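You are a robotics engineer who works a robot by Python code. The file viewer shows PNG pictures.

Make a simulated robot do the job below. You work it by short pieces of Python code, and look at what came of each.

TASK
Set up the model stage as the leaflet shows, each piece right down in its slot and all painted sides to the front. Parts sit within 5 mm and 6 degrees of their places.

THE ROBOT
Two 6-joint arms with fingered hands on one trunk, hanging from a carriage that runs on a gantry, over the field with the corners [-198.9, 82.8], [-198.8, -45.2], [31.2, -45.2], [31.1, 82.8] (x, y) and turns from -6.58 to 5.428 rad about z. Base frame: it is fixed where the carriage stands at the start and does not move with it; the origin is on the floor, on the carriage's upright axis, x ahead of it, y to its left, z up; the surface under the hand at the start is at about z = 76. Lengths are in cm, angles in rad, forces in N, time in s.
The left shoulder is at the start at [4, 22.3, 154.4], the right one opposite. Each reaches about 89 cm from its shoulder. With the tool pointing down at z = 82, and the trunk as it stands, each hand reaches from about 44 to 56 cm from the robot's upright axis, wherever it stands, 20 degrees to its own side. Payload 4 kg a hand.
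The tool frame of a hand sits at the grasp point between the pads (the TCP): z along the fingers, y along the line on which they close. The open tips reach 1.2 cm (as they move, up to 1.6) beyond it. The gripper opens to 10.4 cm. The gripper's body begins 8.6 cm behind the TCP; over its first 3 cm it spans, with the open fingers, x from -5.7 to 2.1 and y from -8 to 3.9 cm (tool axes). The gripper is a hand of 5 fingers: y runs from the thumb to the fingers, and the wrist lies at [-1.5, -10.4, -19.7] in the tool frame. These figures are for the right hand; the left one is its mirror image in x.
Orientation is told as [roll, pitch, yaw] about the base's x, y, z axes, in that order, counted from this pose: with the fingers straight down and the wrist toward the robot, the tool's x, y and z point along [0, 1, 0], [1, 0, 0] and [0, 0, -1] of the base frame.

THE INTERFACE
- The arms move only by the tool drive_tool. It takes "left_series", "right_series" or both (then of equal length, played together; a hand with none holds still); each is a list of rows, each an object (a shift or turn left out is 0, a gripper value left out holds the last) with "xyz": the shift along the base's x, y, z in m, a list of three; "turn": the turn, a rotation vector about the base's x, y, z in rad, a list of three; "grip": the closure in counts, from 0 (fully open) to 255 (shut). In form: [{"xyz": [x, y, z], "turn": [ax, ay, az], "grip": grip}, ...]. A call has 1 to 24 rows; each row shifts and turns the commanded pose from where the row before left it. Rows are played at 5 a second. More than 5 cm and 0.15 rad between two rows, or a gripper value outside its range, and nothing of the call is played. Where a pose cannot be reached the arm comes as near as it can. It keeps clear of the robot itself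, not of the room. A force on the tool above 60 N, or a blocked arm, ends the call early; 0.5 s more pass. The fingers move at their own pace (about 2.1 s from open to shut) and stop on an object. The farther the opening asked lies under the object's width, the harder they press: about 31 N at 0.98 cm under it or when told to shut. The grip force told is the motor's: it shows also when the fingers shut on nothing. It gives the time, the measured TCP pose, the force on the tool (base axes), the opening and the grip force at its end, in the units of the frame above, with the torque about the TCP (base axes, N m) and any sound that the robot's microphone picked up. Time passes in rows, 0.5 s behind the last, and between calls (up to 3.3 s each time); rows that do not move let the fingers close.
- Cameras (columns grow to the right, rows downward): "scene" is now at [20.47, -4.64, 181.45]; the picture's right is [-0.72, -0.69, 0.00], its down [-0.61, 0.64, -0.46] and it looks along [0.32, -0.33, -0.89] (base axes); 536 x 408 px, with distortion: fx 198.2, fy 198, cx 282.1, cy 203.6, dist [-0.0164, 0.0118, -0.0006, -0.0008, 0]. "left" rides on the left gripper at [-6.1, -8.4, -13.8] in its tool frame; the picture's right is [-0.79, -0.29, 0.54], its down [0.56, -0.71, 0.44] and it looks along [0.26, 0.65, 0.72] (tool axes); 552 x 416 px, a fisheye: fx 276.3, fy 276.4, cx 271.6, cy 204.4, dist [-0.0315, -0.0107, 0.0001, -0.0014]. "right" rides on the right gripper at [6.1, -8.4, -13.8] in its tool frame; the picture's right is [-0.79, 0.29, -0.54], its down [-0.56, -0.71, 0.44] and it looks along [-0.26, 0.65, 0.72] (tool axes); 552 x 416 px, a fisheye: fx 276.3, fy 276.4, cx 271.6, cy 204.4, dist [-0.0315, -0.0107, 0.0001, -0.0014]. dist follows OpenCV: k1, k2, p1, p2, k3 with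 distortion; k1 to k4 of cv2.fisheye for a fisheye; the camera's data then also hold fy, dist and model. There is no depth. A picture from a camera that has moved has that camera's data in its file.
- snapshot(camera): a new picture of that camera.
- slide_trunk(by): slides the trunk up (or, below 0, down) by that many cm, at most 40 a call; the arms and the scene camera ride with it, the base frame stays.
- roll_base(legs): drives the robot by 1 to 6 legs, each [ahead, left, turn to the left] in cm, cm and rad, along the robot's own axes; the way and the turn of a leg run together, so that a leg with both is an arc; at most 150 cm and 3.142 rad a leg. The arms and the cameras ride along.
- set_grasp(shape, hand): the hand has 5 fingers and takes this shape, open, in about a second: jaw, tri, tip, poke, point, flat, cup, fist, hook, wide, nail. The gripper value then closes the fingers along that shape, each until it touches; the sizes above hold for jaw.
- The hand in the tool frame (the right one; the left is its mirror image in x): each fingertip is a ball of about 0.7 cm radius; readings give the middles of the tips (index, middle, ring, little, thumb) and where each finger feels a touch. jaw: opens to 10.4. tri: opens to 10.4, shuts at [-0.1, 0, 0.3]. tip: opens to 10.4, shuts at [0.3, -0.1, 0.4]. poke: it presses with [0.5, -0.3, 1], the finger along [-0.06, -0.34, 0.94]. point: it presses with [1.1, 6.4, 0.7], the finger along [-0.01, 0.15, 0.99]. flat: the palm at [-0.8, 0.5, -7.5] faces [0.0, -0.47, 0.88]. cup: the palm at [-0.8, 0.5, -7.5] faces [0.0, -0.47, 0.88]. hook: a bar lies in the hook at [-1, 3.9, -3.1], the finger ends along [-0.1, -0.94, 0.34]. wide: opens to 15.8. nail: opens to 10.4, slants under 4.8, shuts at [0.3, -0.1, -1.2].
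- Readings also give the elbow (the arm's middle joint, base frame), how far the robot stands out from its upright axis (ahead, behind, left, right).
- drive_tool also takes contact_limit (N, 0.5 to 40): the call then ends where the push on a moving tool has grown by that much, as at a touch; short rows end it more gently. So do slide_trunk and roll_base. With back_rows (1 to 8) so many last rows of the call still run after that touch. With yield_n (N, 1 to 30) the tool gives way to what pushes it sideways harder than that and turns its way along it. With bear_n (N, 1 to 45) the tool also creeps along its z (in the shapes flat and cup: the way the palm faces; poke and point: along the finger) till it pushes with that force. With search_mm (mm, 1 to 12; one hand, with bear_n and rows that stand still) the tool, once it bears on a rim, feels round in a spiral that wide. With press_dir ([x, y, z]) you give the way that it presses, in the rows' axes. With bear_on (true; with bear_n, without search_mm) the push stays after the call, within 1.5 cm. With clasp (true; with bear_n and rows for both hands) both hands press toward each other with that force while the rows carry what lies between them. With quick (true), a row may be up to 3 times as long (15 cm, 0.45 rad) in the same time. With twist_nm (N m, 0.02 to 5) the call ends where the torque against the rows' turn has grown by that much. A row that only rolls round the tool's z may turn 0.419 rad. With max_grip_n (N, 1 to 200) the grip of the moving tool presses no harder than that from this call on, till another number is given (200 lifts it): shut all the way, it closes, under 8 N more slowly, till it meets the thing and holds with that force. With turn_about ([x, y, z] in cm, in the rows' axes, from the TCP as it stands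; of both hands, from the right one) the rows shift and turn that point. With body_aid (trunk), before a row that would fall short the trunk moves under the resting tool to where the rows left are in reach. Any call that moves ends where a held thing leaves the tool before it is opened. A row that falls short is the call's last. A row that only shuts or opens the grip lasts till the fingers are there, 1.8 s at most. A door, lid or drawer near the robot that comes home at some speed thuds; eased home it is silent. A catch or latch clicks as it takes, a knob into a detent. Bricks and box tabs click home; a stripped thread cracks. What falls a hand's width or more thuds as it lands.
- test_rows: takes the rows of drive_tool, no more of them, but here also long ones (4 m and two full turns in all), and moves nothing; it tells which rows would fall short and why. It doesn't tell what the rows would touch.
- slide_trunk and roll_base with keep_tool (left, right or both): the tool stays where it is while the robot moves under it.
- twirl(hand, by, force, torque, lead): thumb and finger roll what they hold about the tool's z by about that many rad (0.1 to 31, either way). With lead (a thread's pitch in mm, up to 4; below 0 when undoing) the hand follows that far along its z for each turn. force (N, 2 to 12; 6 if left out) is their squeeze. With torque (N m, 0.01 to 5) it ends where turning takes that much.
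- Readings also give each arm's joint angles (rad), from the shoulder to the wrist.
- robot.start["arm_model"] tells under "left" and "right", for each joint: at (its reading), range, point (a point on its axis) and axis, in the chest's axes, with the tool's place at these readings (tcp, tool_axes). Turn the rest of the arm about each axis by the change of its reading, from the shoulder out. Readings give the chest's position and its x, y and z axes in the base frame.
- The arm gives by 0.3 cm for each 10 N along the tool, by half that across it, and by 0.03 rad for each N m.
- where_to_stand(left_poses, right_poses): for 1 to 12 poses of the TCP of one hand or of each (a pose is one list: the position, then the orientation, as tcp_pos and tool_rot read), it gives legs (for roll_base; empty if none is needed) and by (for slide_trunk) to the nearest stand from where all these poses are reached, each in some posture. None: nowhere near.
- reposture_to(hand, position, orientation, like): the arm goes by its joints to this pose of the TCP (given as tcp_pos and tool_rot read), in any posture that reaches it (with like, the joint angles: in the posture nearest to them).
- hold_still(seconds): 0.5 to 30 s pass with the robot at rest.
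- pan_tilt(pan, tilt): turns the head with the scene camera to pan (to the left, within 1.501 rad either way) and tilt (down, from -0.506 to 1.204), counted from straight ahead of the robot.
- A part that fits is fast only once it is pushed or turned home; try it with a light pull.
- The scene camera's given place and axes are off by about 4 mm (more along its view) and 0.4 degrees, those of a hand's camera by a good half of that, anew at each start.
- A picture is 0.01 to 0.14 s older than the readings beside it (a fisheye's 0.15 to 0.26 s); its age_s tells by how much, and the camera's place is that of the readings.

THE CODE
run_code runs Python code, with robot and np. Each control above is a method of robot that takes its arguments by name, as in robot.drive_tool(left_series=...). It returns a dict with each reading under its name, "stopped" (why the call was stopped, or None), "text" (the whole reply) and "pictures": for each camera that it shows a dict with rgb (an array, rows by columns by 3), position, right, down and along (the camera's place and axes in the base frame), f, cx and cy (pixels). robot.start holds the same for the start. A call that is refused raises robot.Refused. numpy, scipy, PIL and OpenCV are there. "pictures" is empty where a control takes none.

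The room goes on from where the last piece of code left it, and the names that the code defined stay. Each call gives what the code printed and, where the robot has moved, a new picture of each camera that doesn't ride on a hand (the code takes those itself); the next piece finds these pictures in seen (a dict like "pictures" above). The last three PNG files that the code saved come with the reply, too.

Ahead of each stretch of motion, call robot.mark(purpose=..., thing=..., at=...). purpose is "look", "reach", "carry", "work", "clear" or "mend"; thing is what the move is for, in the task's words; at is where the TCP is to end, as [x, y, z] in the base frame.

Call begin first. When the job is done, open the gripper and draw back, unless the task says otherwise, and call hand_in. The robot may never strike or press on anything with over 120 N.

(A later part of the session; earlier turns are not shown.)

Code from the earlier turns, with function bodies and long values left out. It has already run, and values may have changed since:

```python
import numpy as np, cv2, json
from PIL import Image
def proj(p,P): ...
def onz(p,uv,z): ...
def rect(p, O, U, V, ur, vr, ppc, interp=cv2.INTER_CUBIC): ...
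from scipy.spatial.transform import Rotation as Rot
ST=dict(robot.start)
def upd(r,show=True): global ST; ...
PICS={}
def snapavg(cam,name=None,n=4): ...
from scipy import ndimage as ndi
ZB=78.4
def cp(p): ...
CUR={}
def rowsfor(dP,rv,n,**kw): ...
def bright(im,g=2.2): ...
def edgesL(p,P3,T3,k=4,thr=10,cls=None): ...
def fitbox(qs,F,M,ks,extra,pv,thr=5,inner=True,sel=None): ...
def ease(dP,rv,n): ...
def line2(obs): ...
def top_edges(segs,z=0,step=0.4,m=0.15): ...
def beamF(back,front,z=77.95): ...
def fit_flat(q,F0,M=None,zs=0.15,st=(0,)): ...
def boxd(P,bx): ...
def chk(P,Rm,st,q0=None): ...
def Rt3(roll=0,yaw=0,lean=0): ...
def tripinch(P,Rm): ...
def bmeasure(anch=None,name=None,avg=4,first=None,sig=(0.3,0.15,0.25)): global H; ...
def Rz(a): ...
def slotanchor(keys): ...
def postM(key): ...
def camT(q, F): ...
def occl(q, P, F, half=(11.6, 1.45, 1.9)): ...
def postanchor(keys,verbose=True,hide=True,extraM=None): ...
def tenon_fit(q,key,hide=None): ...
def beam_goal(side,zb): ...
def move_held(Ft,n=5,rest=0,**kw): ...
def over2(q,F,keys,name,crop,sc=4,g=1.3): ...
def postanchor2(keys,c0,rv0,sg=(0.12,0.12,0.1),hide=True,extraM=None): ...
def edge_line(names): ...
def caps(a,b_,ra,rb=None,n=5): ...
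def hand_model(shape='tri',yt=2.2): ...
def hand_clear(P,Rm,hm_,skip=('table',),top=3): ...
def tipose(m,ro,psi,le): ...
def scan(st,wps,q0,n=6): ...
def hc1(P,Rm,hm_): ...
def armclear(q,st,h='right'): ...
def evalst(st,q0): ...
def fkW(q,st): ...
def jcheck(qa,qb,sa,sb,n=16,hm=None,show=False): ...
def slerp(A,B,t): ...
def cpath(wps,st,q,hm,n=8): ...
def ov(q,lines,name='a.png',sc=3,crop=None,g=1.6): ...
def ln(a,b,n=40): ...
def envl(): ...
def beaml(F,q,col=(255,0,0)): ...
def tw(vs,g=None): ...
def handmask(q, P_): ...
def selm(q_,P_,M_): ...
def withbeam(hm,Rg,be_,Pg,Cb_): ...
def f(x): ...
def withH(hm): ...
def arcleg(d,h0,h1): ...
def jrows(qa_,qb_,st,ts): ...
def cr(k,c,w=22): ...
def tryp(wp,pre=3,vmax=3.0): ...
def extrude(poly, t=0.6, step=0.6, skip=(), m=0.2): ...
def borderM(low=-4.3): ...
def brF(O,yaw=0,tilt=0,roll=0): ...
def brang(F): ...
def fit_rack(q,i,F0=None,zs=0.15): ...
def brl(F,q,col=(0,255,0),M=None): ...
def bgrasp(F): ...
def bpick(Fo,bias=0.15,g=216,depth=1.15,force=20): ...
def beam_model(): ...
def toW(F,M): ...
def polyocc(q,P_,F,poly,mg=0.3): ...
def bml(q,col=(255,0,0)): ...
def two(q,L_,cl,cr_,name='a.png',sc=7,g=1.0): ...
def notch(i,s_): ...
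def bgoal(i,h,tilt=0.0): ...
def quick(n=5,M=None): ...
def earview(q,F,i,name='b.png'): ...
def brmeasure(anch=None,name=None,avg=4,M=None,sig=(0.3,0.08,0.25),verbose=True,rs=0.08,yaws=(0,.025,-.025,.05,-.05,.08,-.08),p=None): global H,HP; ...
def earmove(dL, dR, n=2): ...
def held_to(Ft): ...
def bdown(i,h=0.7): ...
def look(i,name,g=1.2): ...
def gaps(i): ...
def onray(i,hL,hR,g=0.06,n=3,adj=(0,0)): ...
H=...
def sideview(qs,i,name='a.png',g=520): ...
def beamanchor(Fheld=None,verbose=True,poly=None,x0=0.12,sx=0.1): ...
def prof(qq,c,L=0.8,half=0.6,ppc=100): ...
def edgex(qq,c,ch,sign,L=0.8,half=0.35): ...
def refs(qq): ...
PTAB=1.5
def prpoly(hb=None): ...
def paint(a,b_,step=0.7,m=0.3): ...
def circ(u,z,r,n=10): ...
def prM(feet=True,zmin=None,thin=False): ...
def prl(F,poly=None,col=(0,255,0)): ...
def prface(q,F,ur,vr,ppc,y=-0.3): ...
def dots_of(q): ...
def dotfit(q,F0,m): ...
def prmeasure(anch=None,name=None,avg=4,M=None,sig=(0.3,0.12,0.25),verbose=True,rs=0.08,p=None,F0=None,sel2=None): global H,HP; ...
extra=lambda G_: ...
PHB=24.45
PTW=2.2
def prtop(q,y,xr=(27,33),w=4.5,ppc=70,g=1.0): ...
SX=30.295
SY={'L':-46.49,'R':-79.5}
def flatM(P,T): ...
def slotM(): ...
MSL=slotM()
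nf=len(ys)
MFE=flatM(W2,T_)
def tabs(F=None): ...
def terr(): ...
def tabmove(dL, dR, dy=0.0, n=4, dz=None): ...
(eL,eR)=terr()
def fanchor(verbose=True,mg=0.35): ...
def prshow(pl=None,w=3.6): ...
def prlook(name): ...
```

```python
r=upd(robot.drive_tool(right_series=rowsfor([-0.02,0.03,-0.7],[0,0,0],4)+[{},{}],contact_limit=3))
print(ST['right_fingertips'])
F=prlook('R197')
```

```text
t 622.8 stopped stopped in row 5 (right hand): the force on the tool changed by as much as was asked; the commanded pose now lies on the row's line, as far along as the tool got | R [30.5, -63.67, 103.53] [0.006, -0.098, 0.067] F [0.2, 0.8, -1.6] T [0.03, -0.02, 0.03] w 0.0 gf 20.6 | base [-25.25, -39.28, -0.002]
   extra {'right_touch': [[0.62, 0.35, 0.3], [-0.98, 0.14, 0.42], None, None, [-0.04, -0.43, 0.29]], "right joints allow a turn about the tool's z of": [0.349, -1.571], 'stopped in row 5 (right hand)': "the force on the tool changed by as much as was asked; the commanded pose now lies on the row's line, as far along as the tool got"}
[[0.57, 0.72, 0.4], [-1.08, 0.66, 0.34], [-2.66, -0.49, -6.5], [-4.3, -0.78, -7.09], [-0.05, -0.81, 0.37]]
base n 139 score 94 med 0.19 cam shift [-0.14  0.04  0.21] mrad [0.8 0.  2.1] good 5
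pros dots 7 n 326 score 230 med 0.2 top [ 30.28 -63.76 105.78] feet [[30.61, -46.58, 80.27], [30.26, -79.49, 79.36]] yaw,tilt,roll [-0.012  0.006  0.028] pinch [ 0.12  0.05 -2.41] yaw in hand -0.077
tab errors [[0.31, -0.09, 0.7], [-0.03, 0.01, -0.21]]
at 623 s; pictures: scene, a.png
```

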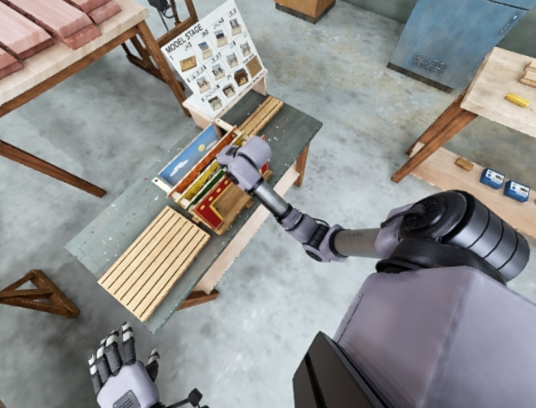

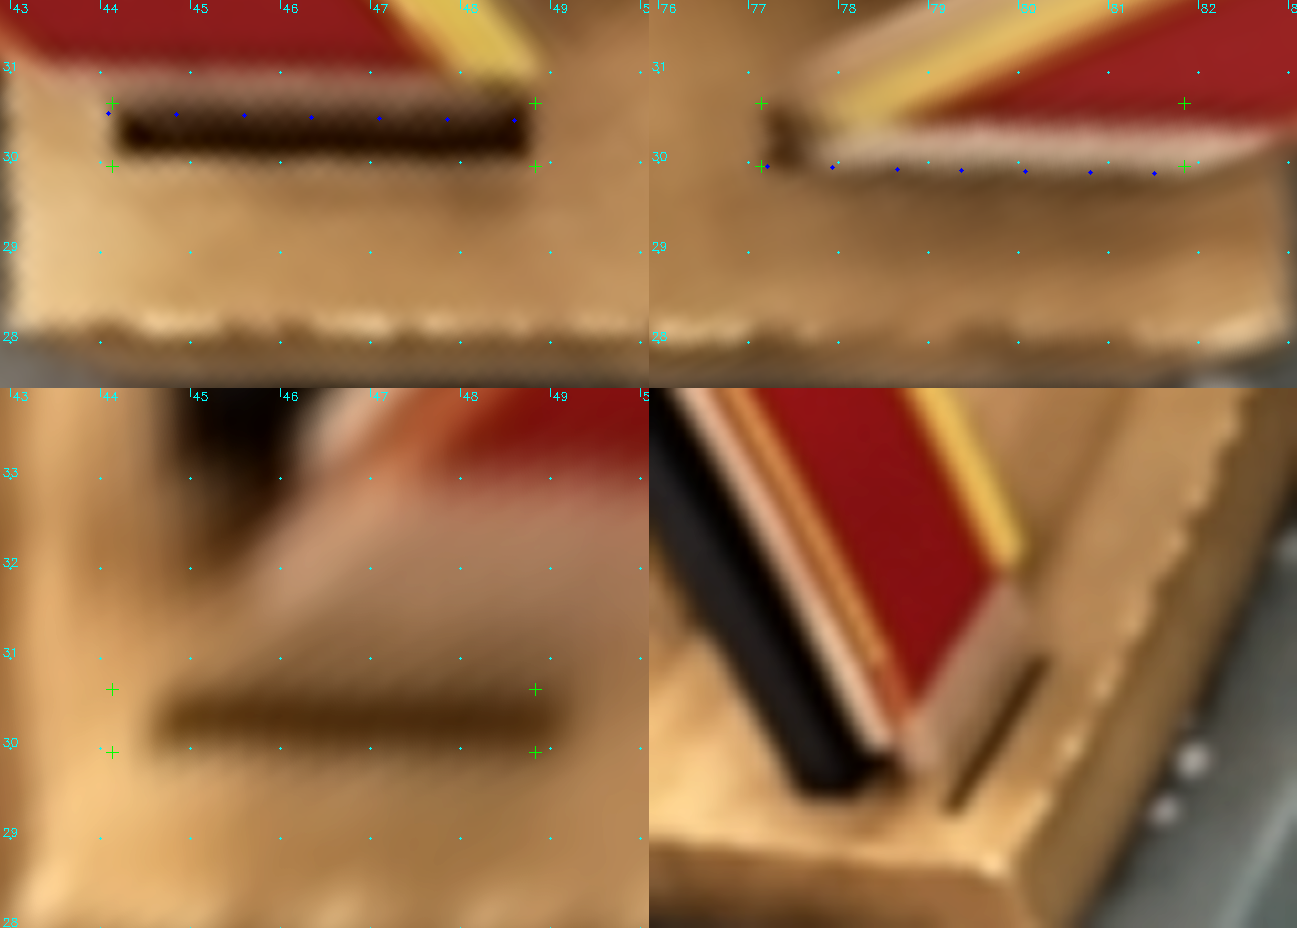

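```python
r=upd(robot.drive_tool(right_series=tabmove(-0.35,0.0,0.04,4,-0.38)+[{},{}],contact_limit=4))
print(ST['right_fingertips'])
F=prlook('R198')
```

```text
t 624.2 stopped stopped in row 4 (right hand): the force on the tool changed by as much as was asked; the commanded pose now lies on the row's line, as far along as the tool got | R [30.52, -63.65, 103.45] [0.006, -0.098, 0.074] F [0.3, 1.8, -0.2] T [0.01, -0.02, -0.02] w 0.0 gf 20.3 | base [-25.25, -39.28, -0.002]
   extra {'right_touch': [[0.58, 0.31, 0.32], [-0.91, 0.15, 0.41], None, None, [-0.02, -0.35, 0.29]], "right joints allow a turn about the tool's z of": [0.349, -1.571], 'stopped in row 4 (right hand)': "the force on the tool changed by as much as was asked; the commanded pose now lies on the row's line, as far along as the tool got"}
[[0.57, 0.72, 0.4], [-1.08, 0.66, 0.34], [-2.66, -0.49, -6.5], [-4.3, -0.78, -7.09], [-0.05, -0.81, 0.37]]
base n 137 score 94 med 0.16 cam shift [-0.1   0.05 -0.01] mrad [-2.  -0.4  3.3] good 5
pros dots 7 n 330 score 235 med 0.19 top [ 30.37 -63.84 105.49] feet [[30.53, -46.53, 80.07], [30.32, -79.42, 78.96]] yaw,tilt,roll [-0.007  0.003  0.034] pinch [-0.01  0.01 -2.45] yaw in hand -0.078
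tab errors [[0.24, -0.04, 0.5], [0.03, 0.08, -0.61]]
at 624 s; pictures: scene, a.png
```

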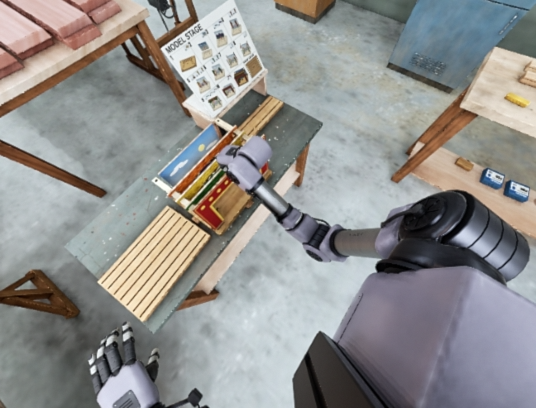

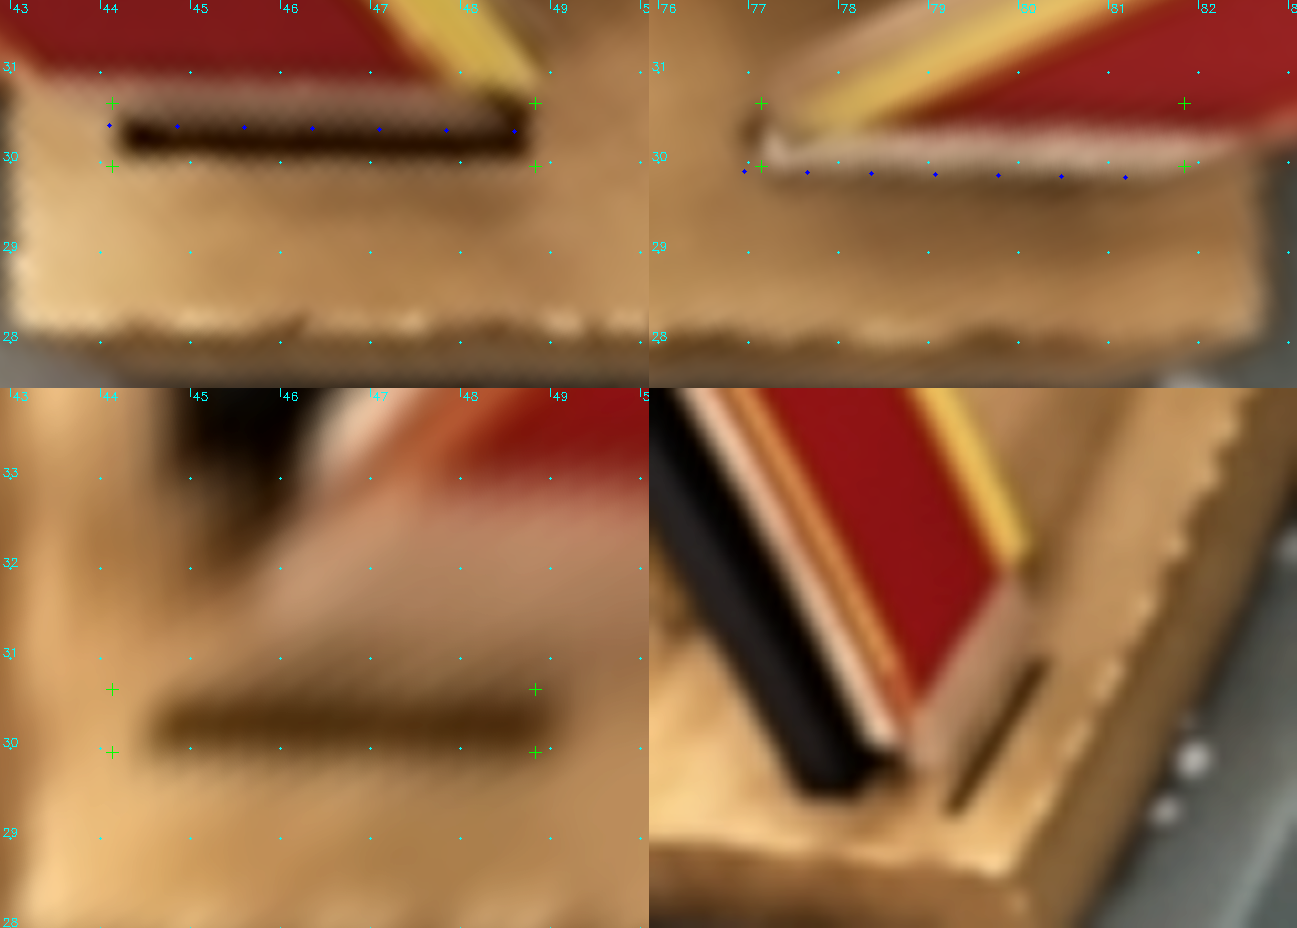

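```python
def edge_y(q,y0,xs):
    P_=np.c_[xs,np.full(len(xs),y0),np.full(len(xs),ZB)];T_=np.tile([1.,0,0],(len(xs),1));e,n,ok=edgesL(q,P_,T_,3,4)
    W=np.array([onz(q,uv,ZB) for uv in e]).reshape(-1,3);return W[ok,1]
for k in ['R194','R195','R196','R197']:
    F=prmeasure(fanchor(False),p=PICS[k],verbose=False);q=CUR['q']
    print(k,edge_y(q,-82.9,np.arange(28.6,29.7,0.2)).round(2),edge_y(q,-43.05,np.arange(28.6,29.7,0.2)).round(2),[edge_y(q,y,np.array([30.15,30.25])).round(2) for y in(-44.2,-48.8,-77.2,-81.8)])
```

```text
R194 [-82.9  -82.92 -82.92 -82.92 -82.9  -82.88] [-43.04 -43.04 -43.02 -43.01 -43.01 -42.99] [array([-44.37, -44.38]), array([-48.83, -48.84]), array([-77.14, -77.14]), array([-81.91, -81.91])]
R195 [-83.02 -83.01 -83.   -83.01 -83.02 -83.04] [-43.04 -43.04 -43.04 -43.04 -43.02 -43.02] [array([-44.14, -44.14]), array([-48.84, -48.84]), array([-77.16, -77.16]), array([-81.47])]
R196 [-82.94 -82.94 -82.96 -82.98 -83.   -83.  ] [-43.05 -43.05 -43.06 -43.06 -43.04 -43.01] [array([-44.14, -44.13]), array([-48.84, -48.84]), array([-77.16, -77.15]), array([-81.99, -82.03])]
R197 [-82.98 -82.98 -82.99 -82.99 -83.   -82.98] [-43.06 -43.05 -43.05 -43.07 -43.07 -43.05] [array([-44.12, -44.12]), array([-48.81, -48.82]), array([-77.16, -77.17]), array([-81.42, -82.38])]
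at 624 s; pictures: none, as the robot has not moved
```

```python
xs=np.arange(28.4,29.8,0.1)
MFE=np.vstack([MFE[:nf]]+[flatM(np.c_[xs,np.full(len(xs),y),np.full(len(xs),ZB)],np.tile([1.,0,0],(len(xs),1))) for y in(-43.04,-82.96)])
def slotM():
    out=[]
    for y in SY.values():
        ys=np.arange(-2.0,2.01,0.2)
        for s in(-1,1):
            out.append(flatM(np.c_[np.full(len(ys),SX+s*0.32),y+ys,np.full(len(ys),ZB)],np.tile([0,1.,0],(len(ys),1))))
            for rep in range(2): out.append(flatM(np.array([[SX+t,y+s*2.35,ZB] for t in(-.08,0,.08)]),np.tile([1.,0,0],(3,1))))
    return np.vstack(out)
MSL=slotM()
PICS['R199']=snapavg('right',None,10)
def tabzoom(s,ppc=130,w=3.4,g=1.0):
    q=CUR['q'];F=CUR['F'];u={'L':-16.5,'R':16.5}[s];y=SY[s];ur=(-y-w,-y+w);xr=(29.3,31.5)
    im=rect(q,[0,0,ZB],[0,-1,0],[1,0,0],ur,xr,ppc);im=bright(im,g).copy();C=q['position']
    for s_ in(-1,1):
        for t_ in(-1,1): cv2.drawMarker(im,(int((-y+s_*2.35-ur[0])*ppc),int((xr[1]-SX-t_*0.35)*ppc)),(0,255,0),cv2.MARKER_CROSS,12,1)
    for uu,zz in[(v,-PHB-PTAB) for v in np.linspace(u-PTW,u+PTW,7)]+[(u-PTW,-PHB),(u+PTW,-PHB),(u-3,-PHB),(u+3,-PHB)]:
        e=F[0]+F[1]@np.array([uu,-0.3,zz]);g_=C+(e-C)*(ZB-C[2])/(e[2]-C[2]);cv2.circle(im,(int((-g_[1]-ur[0])*ppc),int((xr[1]-g_[0])*ppc)),2,(0,0,255),-1)
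    return im
ims=[]
for k in ['R194','R196','R197','R199']:
    F=prmeasure(fanchor(),p=PICS[k],verbose=False);print(k,terr(),brang(F).round(4));ims.append(np.hstack([tabzoom('L',100),tabzoom('R',100)]))
Image.fromarray(np.vstack(ims)).save('a.png')
```

```text
base n 165 score 117 med 0.16 cam shift [-0.11  0.09  0.12] mrad [ 2.7 -0.  -0.4] good 5
R194 [[-0.72, 0.37, 1.71], [0.43, 0.51, 0.39]] [ 0.034 -0.005  0.041]
base n 167 score 125 med 0.15 cam shift [-0.12  0.12  0.19] mrad [ 0.8 -0.3  2.3] good 5
R196 [[0.21, -0.11, 1.27], [-0.01, 0.01, 0.23]] [-0.008  0.002  0.032]
base n 164 score 116 med 0.14 cam shift [-0.13 -0.01  0.21] mrad [-0.2 -0.2  1.3] good 5
R197 [[0.3, -0.09, 0.72], [-0.03, 0.02, -0.21]] [-0.011  0.007  0.029]
base n 160 score 110 med 0.18 cam shift [-0.18  0.02  0.27] mrad [-0.2 -0.1  2.7] good 5
R199 [[0.16, -0.13, 0.78], [-0.04, -0.0, -0.26]] [-0.007  0.003  0.032]
at 624 s; pictures: a.png
```

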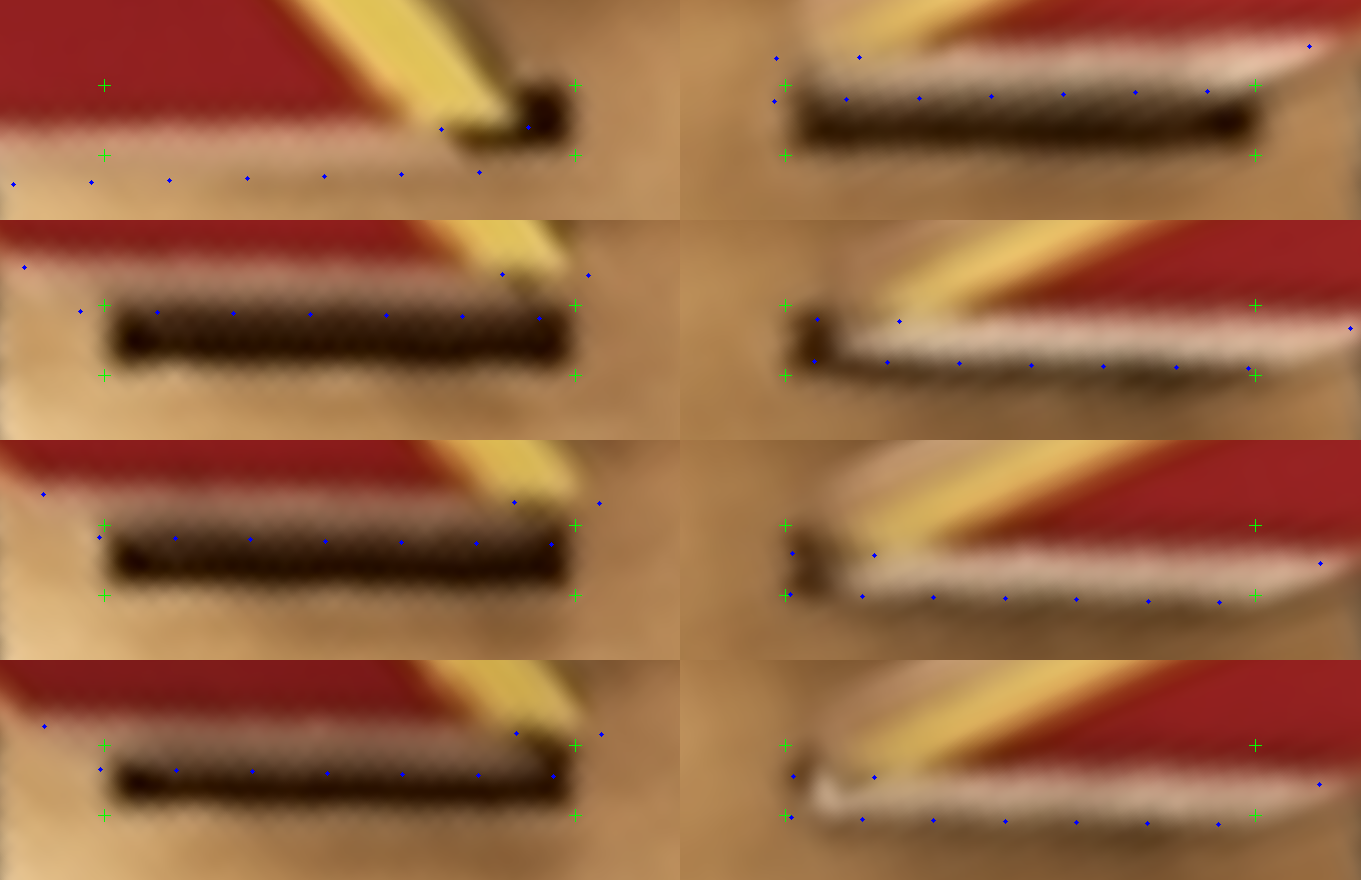

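```python
r=upd(robot.drive_tool(right_series=rowsfor([0,0,0.3],[0,0,0],1)+rowsfor([0.09,0.15,0.0],[0,0,0],2)+[{},{}]))
print(ST['right_fingertips'])
def prlook(name):
    F=prmeasure(fanchor(),name,avg=6);print('tab errors',terr());a=np.hstack([tabzoom('L',100),tabzoom('R',100)])
    pl=snapavg('left','L'+name);c_=bright(cv2.resize(pl['rgb'][205:245,495:545],(680,544),interpolation=cv2.INTER_CUBIC),1.3)
    b_=bright(cv2.resize(CUR['q']['rgb'][345:393,235:295],(680,544),interpolation=cv2.INTER_CUBIC),1.1)
    Image.fromarray(np.vstack([a[:,:1360],np.hstack([c_,b_])])).save('a.png');return F
F=prlook('R200')
```

```text
t 625.3 stopped None | R [30.52, -63.67, 103.76] [0.006, -0.098, 0.074] F [0.4, -0.5, -1.4] T [0.01, -0.01, -0.02] w 0.0 gf 19.6 | base [-25.25, -39.28, -0.002]
   extra {'left_mean force': [0.22, 0.15, -0.14], 'right_mean force': [0.48, 0.02, -1.78], 'right_touch': [[0.56, 0.34, 0.35], [-0.98, 0.12, 0.34], None, None, [-0.01, -0.39, 0.27]], "right joints allow a turn about the tool's z of": [0.349, -1.571]}
[[0.57, 0.72, 0.4], [-1.08, 0.66, 0.34], [-2.66, -0.49, -6.5], [-4.3, -0.78, -7.09], [-0.05, -0.81, 0.37]]
base n 158 score 110 med 0.16 cam shift [-0.08  0.04  0.12] mrad [1.  0.1 1.7] good 5
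pros dots 7 n 331 score 230 med 0.21 top [ 30.32 -63.72 105.89] feet [[30.48, -46.43, 80.48], [30.22, -79.31, 79.42]] yaw,tilt,roll [-0.009  0.002  0.033] pinch [ 0.17  0.09 -2.38] yaw in hand -0.081
tab errors [[0.19, 0.06, 0.91], [-0.07, 0.19, -0.15]]
at 625 s; pictures: scene, a.png
```

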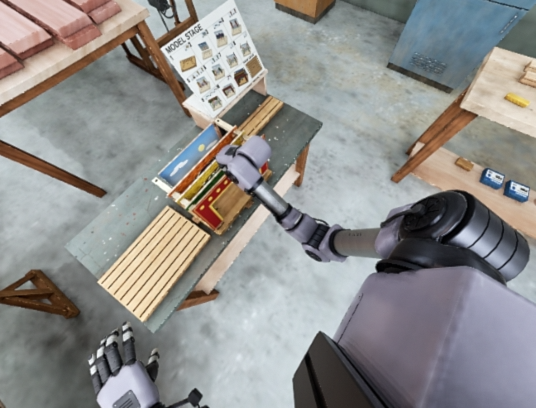

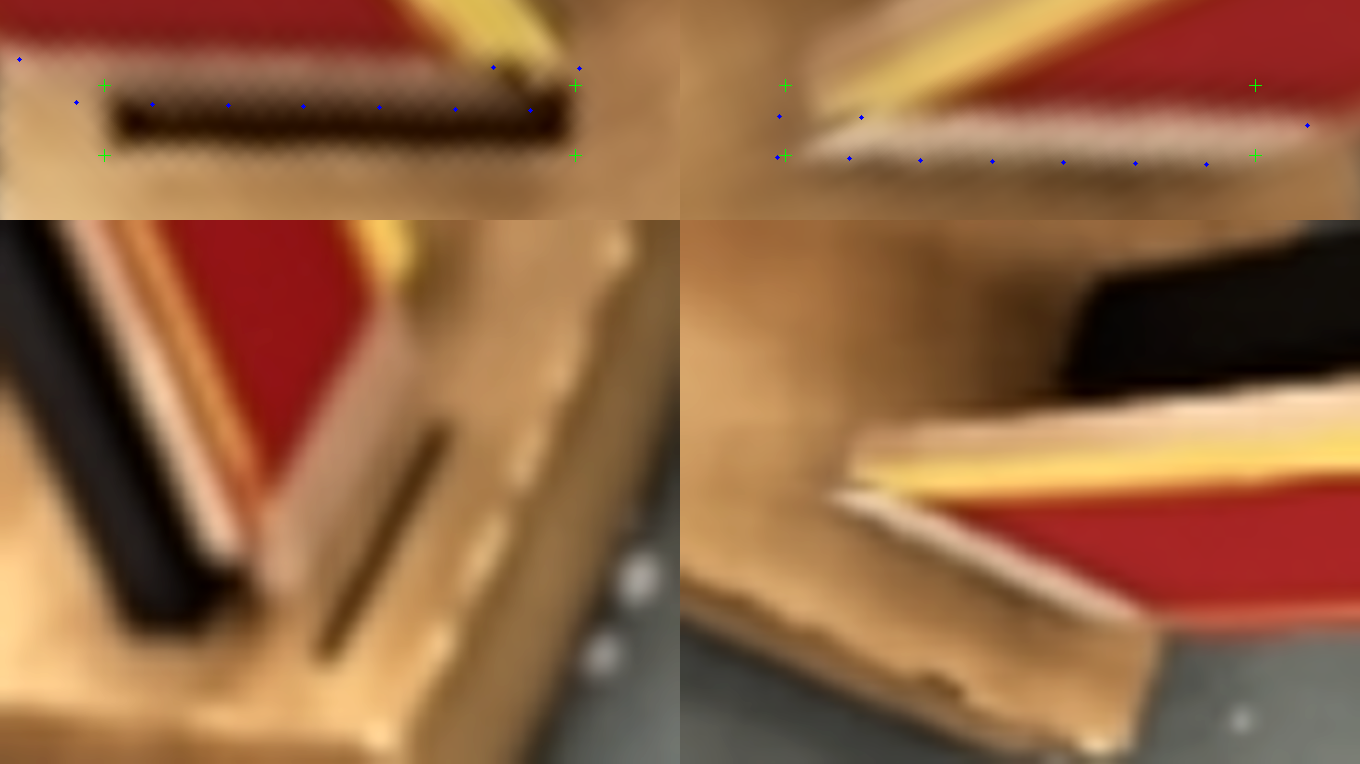

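```python
r=upd(robot.drive_tool(right_series=rowsfor([0.15,-0.09,0.0],[0,0,0],2)+[{},{}]))
print(ST['right_fingertips'])
F=prlook('R201')
```

```text
t 626.2 stopped None | R [30.77, -63.65, 103.83] [0.006, -0.098, 0.074] F [0.4, 0.9, -1.8] T [-0.01, 0.02, 0.0] w 0.0 gf 20.0 | base [-25.25, -39.28, -0.002]
   extra {'left_mean force': [-0.03, 0.16, 0.21], 'right_mean force': [0.17, -0.11, -1.46], 'right_touch': [[0.64, 0.25, 0.29], [-0.99, 0.22, 0.4], None, None, [-0.12, -0.43, 0.25]], "right joints allow a turn about the tool's z of": [0.349, -1.571]}
[[0.57, 0.72, 0.4], [-1.08, 0.66, 0.34], [-2.66, -0.49, -6.5], [-4.3, -0.78, -7.09], [0.03, -0.89, 0.33]]
base n 181 score 135 med 0.15 cam shift [-0.07  0.08  0.12] mrad [1.4 0.4 0.9] good 5
pros dots 7 n 330 score 228 med 0.21 top [ 30.51 -63.75 105.89] feet [[30.43, -46.6, 80.39], [30.75, -79.48, 79.48]] yaw,tilt,roll [0.009 0.004 0.027] pinch [ 0.03  0.12 -2.29] yaw in hand -0.064
tab errors [[0.14, -0.11, 0.82], [0.46, 0.02, -0.09]]
at 626 s; pictures: scene, a.png
```

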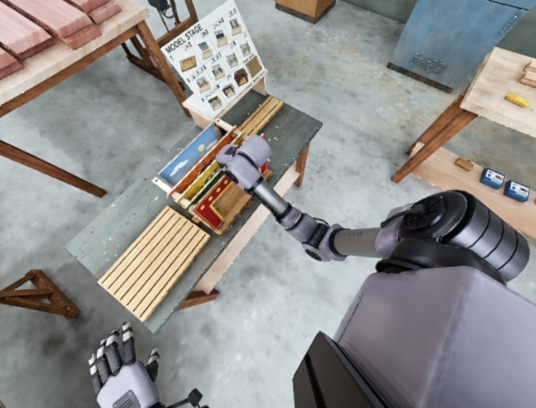

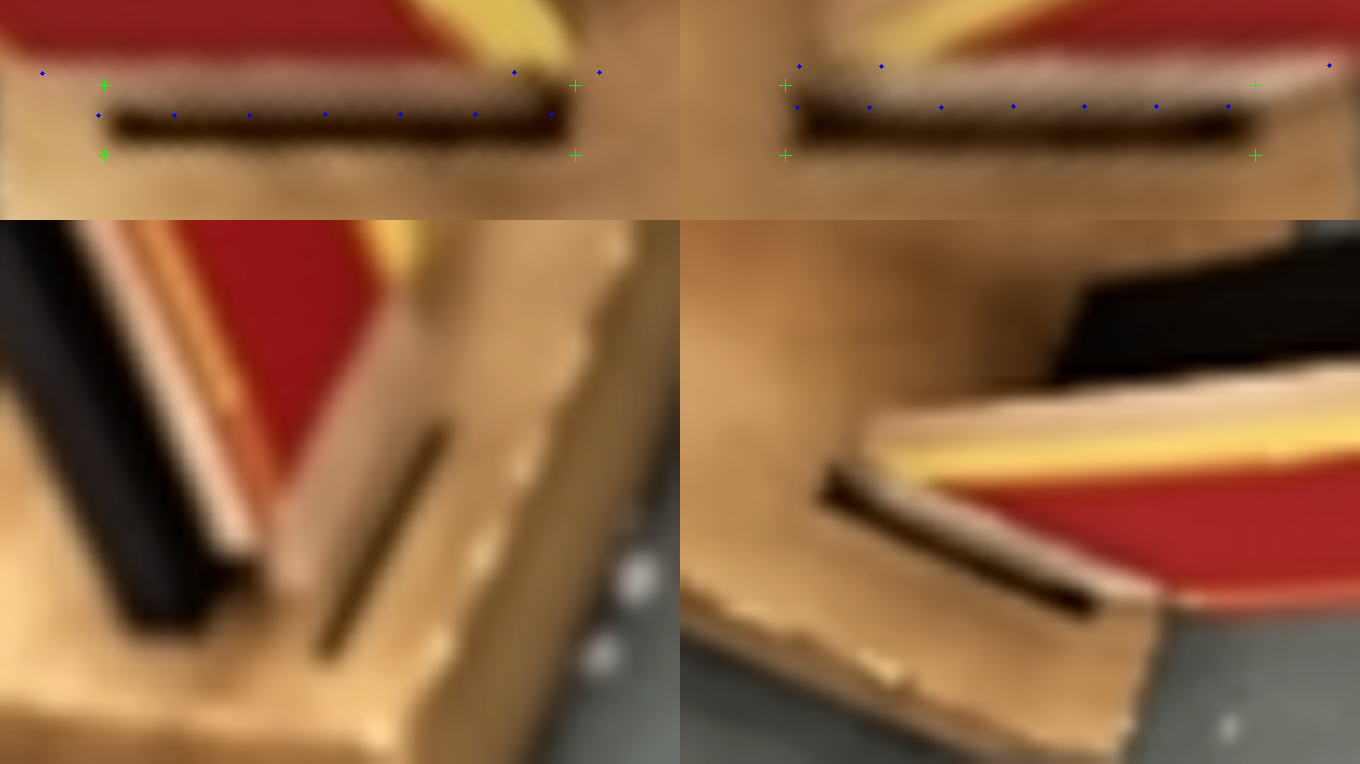

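```python
r=upd(robot.drive_tool(right_series=ease([-0.41,0.04,0.0],[0,0,0],3)+[{},{}]))
print(ST['right_fingertips'])
F=prlook('R202')
```

```text
t 627.3 stopped None | R [30.51, -63.73, 103.7] [0.006, -0.098, 0.074] F [-0.1, -0.3, -2.3] T [-0.02, -0.01, 0.0] w 0.0 gf 20.2 | base [-25.25, -39.28, -0.002]
   extra {'left_mean force': [-0.11, 0.5, 0.1], 'right_mean force': [-0.03, 0.4, -1.48], 'right_touch': [[0.61, 0.33, 0.28], [-0.96, 0.23, 0.4], None, None, [-0.05, -0.41, 0.28]], "right joints allow a turn about the tool's z of": [0.349, -1.571]}
[[0.57, 0.72, 0.4], [-1.08, 0.66, 0.34], [-2.66, -0.49, -6.5], [-4.3, -0.78, -7.09], [0.03, -0.89, 0.33]]
base n 140 score 99 med 0.15 cam shift [-0.08  0.02  0.13] mrad [1.1 0.4 3.4] good 5
pros dots 7 n 330 score 231 med 0.21 top [ 30.17 -63.75 105.98] feet [[30.26, -46.59, 80.48], [30.43, -79.48, 79.56]] yaw,tilt,roll [0.004 0.008 0.028] pinch [ 0.19  0.17 -2.5 ] yaw in hand -0.066
tab errors [[-0.04, -0.1, 0.91], [0.13, 0.02, -0.01]]
at 627 s; pictures: scene, a.png
```

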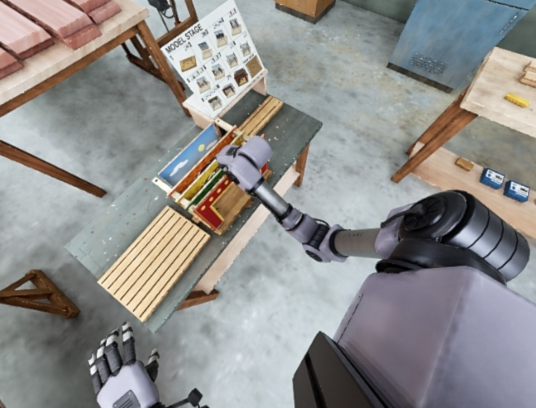

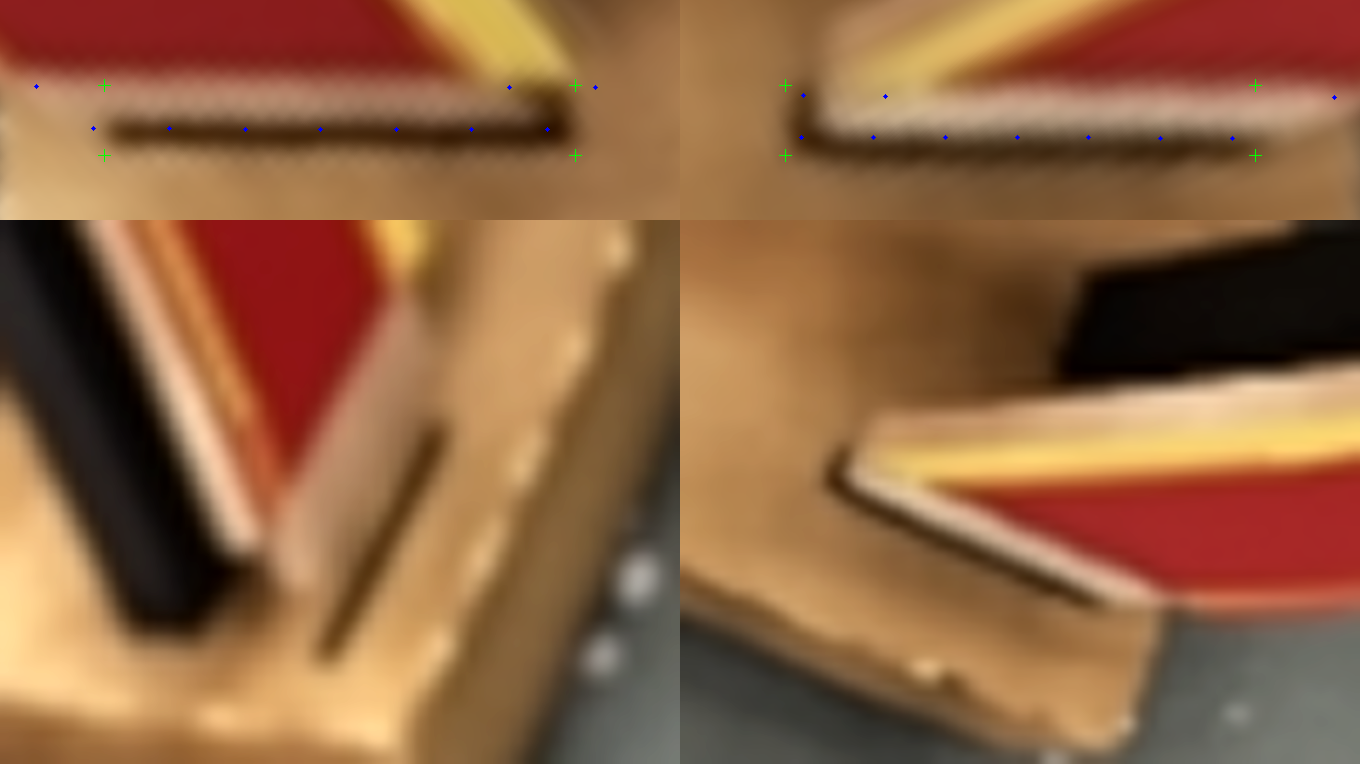

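```python
rows=rowsfor([-0.05,0.02,-0.25],[0,0,0],2)+rowsfor([0,0,-0.55],[0,0,0],3)+[{}]
r=upd(robot.drive_tool(right_series=rows,contact_limit=3))
print(ST['right_fingertips'])
F=prlook('R203')
```

```text
t 628.7 stopped None | R [30.42, -63.56, 103.02] [0.006, -0.098, 0.074] F [-0.1, 0.0, -2.5] T [0.0, 0.01, -0.03] w 0.0 gf 19.8 | base [-25.25, -39.28, -0.002]
   extra {'right_touch': [[0.62, 0.26, 0.34], [-1.03, 0.14, 0.44], None, None, [-0.1, -0.43, 0.31]], "right joints allow a turn about the tool's z of": [0.349, -1.745]}
[[0.57, 0.72, 0.4], [-1.08, 0.66, 0.34], [-2.66, -0.49, -6.5], [-4.3, -0.78, -7.09], [0.03, -0.89, 0.33]]
base n 130 score 88 med 0.17 cam shift [-0.05  0.07  0.24] mrad [-0.5  1.   5.3] good 5
pros dots 7 n 328 score 224 med 0.22 top [ 30.11 -63.76 105.28] feet [[30.21, -46.58, 79.8], [30.31, -79.47, 78.85]] yaw,tilt,roll [0.002 0.007 0.029] pinch [-0.04  0.17 -2.37] yaw in hand -0.067
tab errors [[-0.08, -0.09, 0.23], [0.02, 0.03, -0.72]]
at 629 s; pictures: scene, a.png
```

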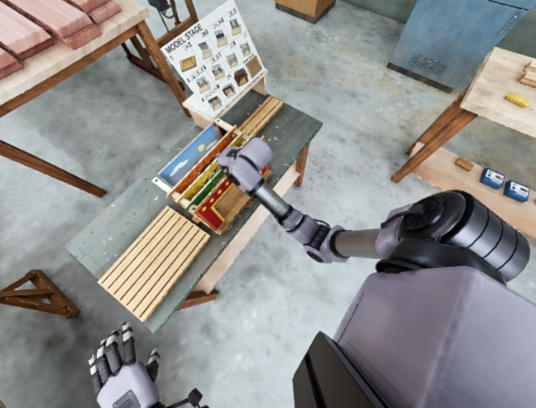

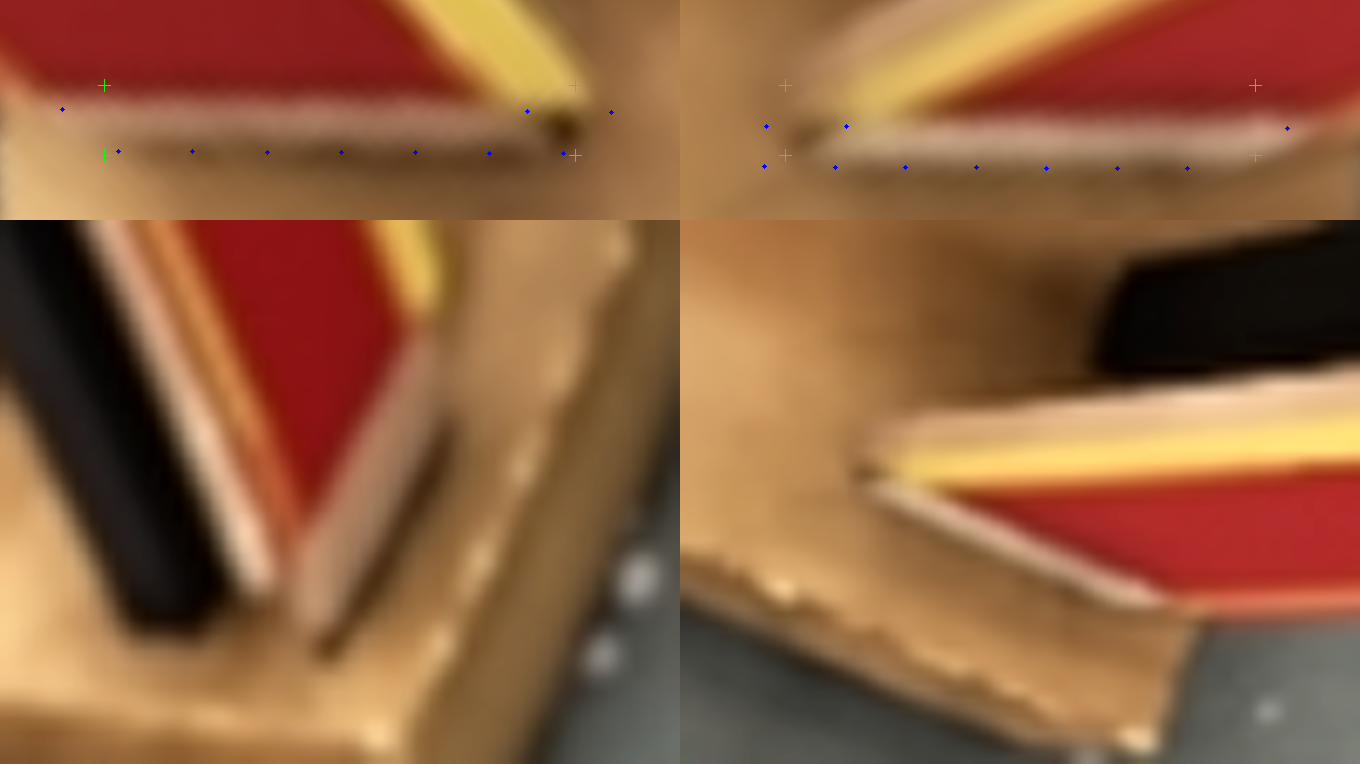

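```python
r=upd(robot.drive_tool(right_series=rowsfor([0.1,0.02,-0.25],[0,0,0],2)+[{},{}],contact_limit=3))
print(ST['right_fingertips'])
F=prlook('R204')
```

```text
t 629.7 stopped None | R [30.5, -63.49, 102.82] [0.006, -0.098, 0.074] F [0.8, -0.1, -1.5] T [0.01, -0.04, -0.02] w 0.0 gf 20.2 | base [-25.25, -39.28, -0.002]
   extra {'left_mean force': [-0.3, 0.07, 0.27], 'right_mean force': [-0.13, 0.05, -2.09], 'right_touch': [[0.6, 0.32, 0.32], [-0.96, 0.24, 0.43], None, None, [-0.03, -0.37, 0.29]], "right joints allow a turn about the tool's z of": [0.349, -1.745]}
[[0.57, 0.72, 0.4], [-1.08, 0.66, 0.34], [-2.66, -0.49, -6.5], [-4.3, -0.78, -7.09], [0.03, -0.89, 0.33]]
base n 127 score 81 med 0.2 cam shift [-0.05  0.13  0.13] mrad [-1.5  0.4  3.2] good 5
pros dots 7 n 328 score 227 med 0.21 top [ 30.28 -63.7  104.89] feet [[30.24, -46.56, 79.38], [30.34, -79.45, 78.49]] yaw,tilt,roll [0.002 0.002 0.027] pinch [-0.15  0.1  -2.31] yaw in hand -0.069
tab errors [[-0.05, -0.07, -0.19], [0.05, 0.05, -1.08]]
at 630 s; pictures: scene, a.png
```

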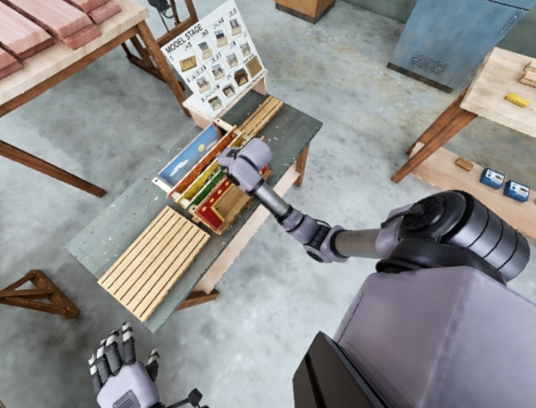

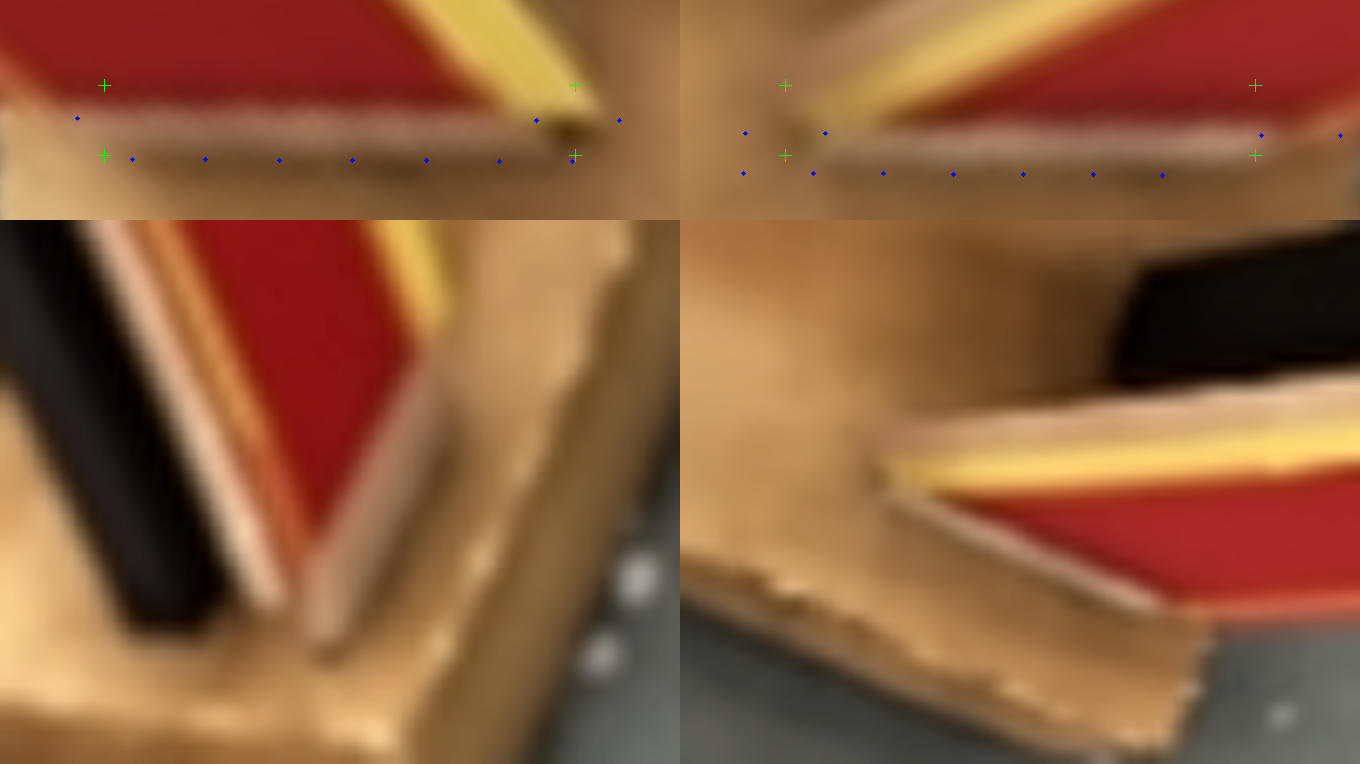

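```python
def prof(q,y0,y1,xr=(29.0,33.5),ppc=50):
    im=rect(q,[0,0,ZB],[0,-1,0],[1,0,0],(-y0,-y1),xr,ppc).astype(float).mean(1)[::-1];xs=np.arange(xr[1],xr[0],-1/ppc)[::-1];return xs,im
def cross(xs,v,lev,lo,hi):
    m=(xs>lo)&(xs<hi);x,v=xs[m],v[m];i=np.nonzero((v[:-1]-lev)*(v[1:]-lev)<=0)[0]
    return [round(float(x[j]+(lev-v[j])/(v[j+1]-v[j])*(x[j+1]-x[j])),3) for j in i]
def lin(v): return (v/255)**2.2
canv=np.full((700,1300,3),255,np.uint8);cols=[(255,0,0),(0,150,0),(0,0,255),(200,120,0),(150,0,150),(0,0,0)]
for j,k in enumerate(['R196','R201','R202','R203','R204']):
    ql=cp(PICS['L'+k]);xs,v=prof(ql,-46.2,-48.2,(29,34.5));kL=(30.3-ql['position'][0])/(ql['position'][2]-ZB)
    F=prmeasure(fanchor(False),p=PICS[k],verbose=False);q=CUR['q'];x2,v2=prof(q,-44.8,-47.0,(29,32));kR=(30.3-q['position'][0])/(q['position'][2]-ZB)
    print(k,terr()[0],round(kL,3),round(kR,3))
    for X_,V_,o,sc in((xs,v,0,230),(x2,v2,350,400)):
        pts=np.c_[(X_-29)*sc,o+340-V_[:,1]*1.7].astype(np.int32);cv2.polylines(canv,[pts],False,cols[j],1)
for x in np.arange(29,34.6,0.25):
    for o,sc in((0,230),(350,400)):
        cv2.line(canv,(int((x-29)*sc),o+330),(int((x-29)*sc),o+340),(0,0,0),1)
        if abs(x*2-round(x*2))<1e-6: cv2.putText(canv,f'{x:g}',(int((x-29)*sc),o+325),0,0.4,(0,0,0),1)
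Image.fromarray(canv).save('a.png')
```

```text
R196 [0.21, -0.13, 1.28] 0.99 0.264
R201 [0.13, -0.12, 0.82] 0.99 0.264
R202 [-0.04, -0.1, 0.92] 0.99 0.273
R203 [-0.09, -0.09, 0.23] 0.99 0.28
R204 [-0.06, -0.07, -0.18] 0.99 0.277
at 630 s; pictures: a.png
```

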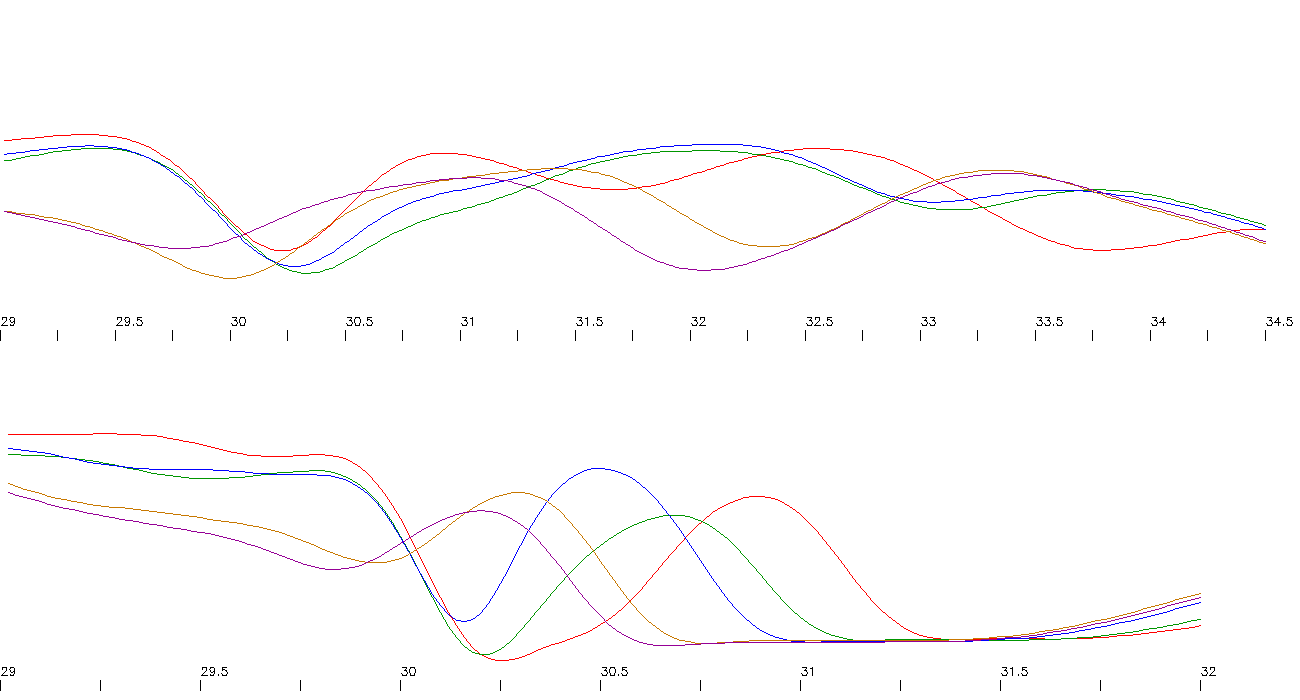

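```python
def tri_left(k):
    ql=cp(PICS['L'+k]);xs,v=prof(ql,-46.6,-48.4,(29,34.5));q=CUR['q'];x2,v2=prof(q,-44.8,-47.0,(29,32))
    def rededge(xs,v,lo,hi):
        g=ndi.gaussian_filter1d(v[:,1],2,order=1);m=(xs>lo)&(xs<hi);return xs[m][g[m].argmin()]
    a=rededge(xs,v,30.3,33.2)+0.04-0.06;b_=rededge(x2,v2,30.05,31.5)-0.035;kR=(30.3-q['position'][0])/(q['position'][2]-ZB)
    hr=(a-b_)/(0.99-kR);return round(float(b_-kR*hr+0.3-SX),3),round(float(hr-1.5),2)
for k in['R203','R204']:
    F=prmeasure(fanchor(False),p=PICS[k],verbose=False);print(k,tri_left(k))
r=upd(robot.drive_tool(right_series=rowsfor([0.07,0.0,-0.06],[0,0,-0.004],2)+[{},{}],contact_limit=3))
print(ST['right_fingertips'])
F=prlook('R205');print(tri_left('R205'))
```

```text
R203 (-0.11, 0.58)
R204 (-0.075, 0.18)
t 630.7 stopped None | R [30.56, -63.45, 102.6] [0.006, -0.098, 0.074] F [-0.4, 0.3, -1.3] T [0.01, 0.0, 0.0] w 0.0 gf 20.3 | base [-25.25, -39.28, -0.002]
   extra {'left_mean force': [0.02, -0.4, 0.21], 'right_mean force': [-0.27, -0.21, -1.64], 'right_touch': [[0.61, 0.3, 0.33], [-0.96, 0.1, 0.4], None, None, [-0.08, -0.44, 0.31]], "right joints allow a turn about the tool's z of": [0.349, -1.745]}
[[0.57, 0.72, 0.4], [-1.08, 0.66, 0.34], [-2.66, -0.49, -6.5], [-4.3, -0.78, -7.09], [0.03, -0.89, 0.33]]
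base n 127 score 82 med 0.2 cam shift [-0.06  0.05  0.08] mrad [-0.4  0.3  2.2] good 5
pros dots 7 n 328 score 220 med 0.22 top [ 30.2  -63.71 104.88] feet [[30.45, -46.55, 79.42], [30.34, -79.44, 78.45]] yaw,tilt,roll [-0.005  0.008  0.029] pinch [-0.1   0.21 -2.56] yaw in hand -0.077
tab errors [[0.16, -0.06, -0.15], [0.04, 0.06, -1.12]]
(0.16, 0.18)
at 631 s; pictures: scene, a.png
```

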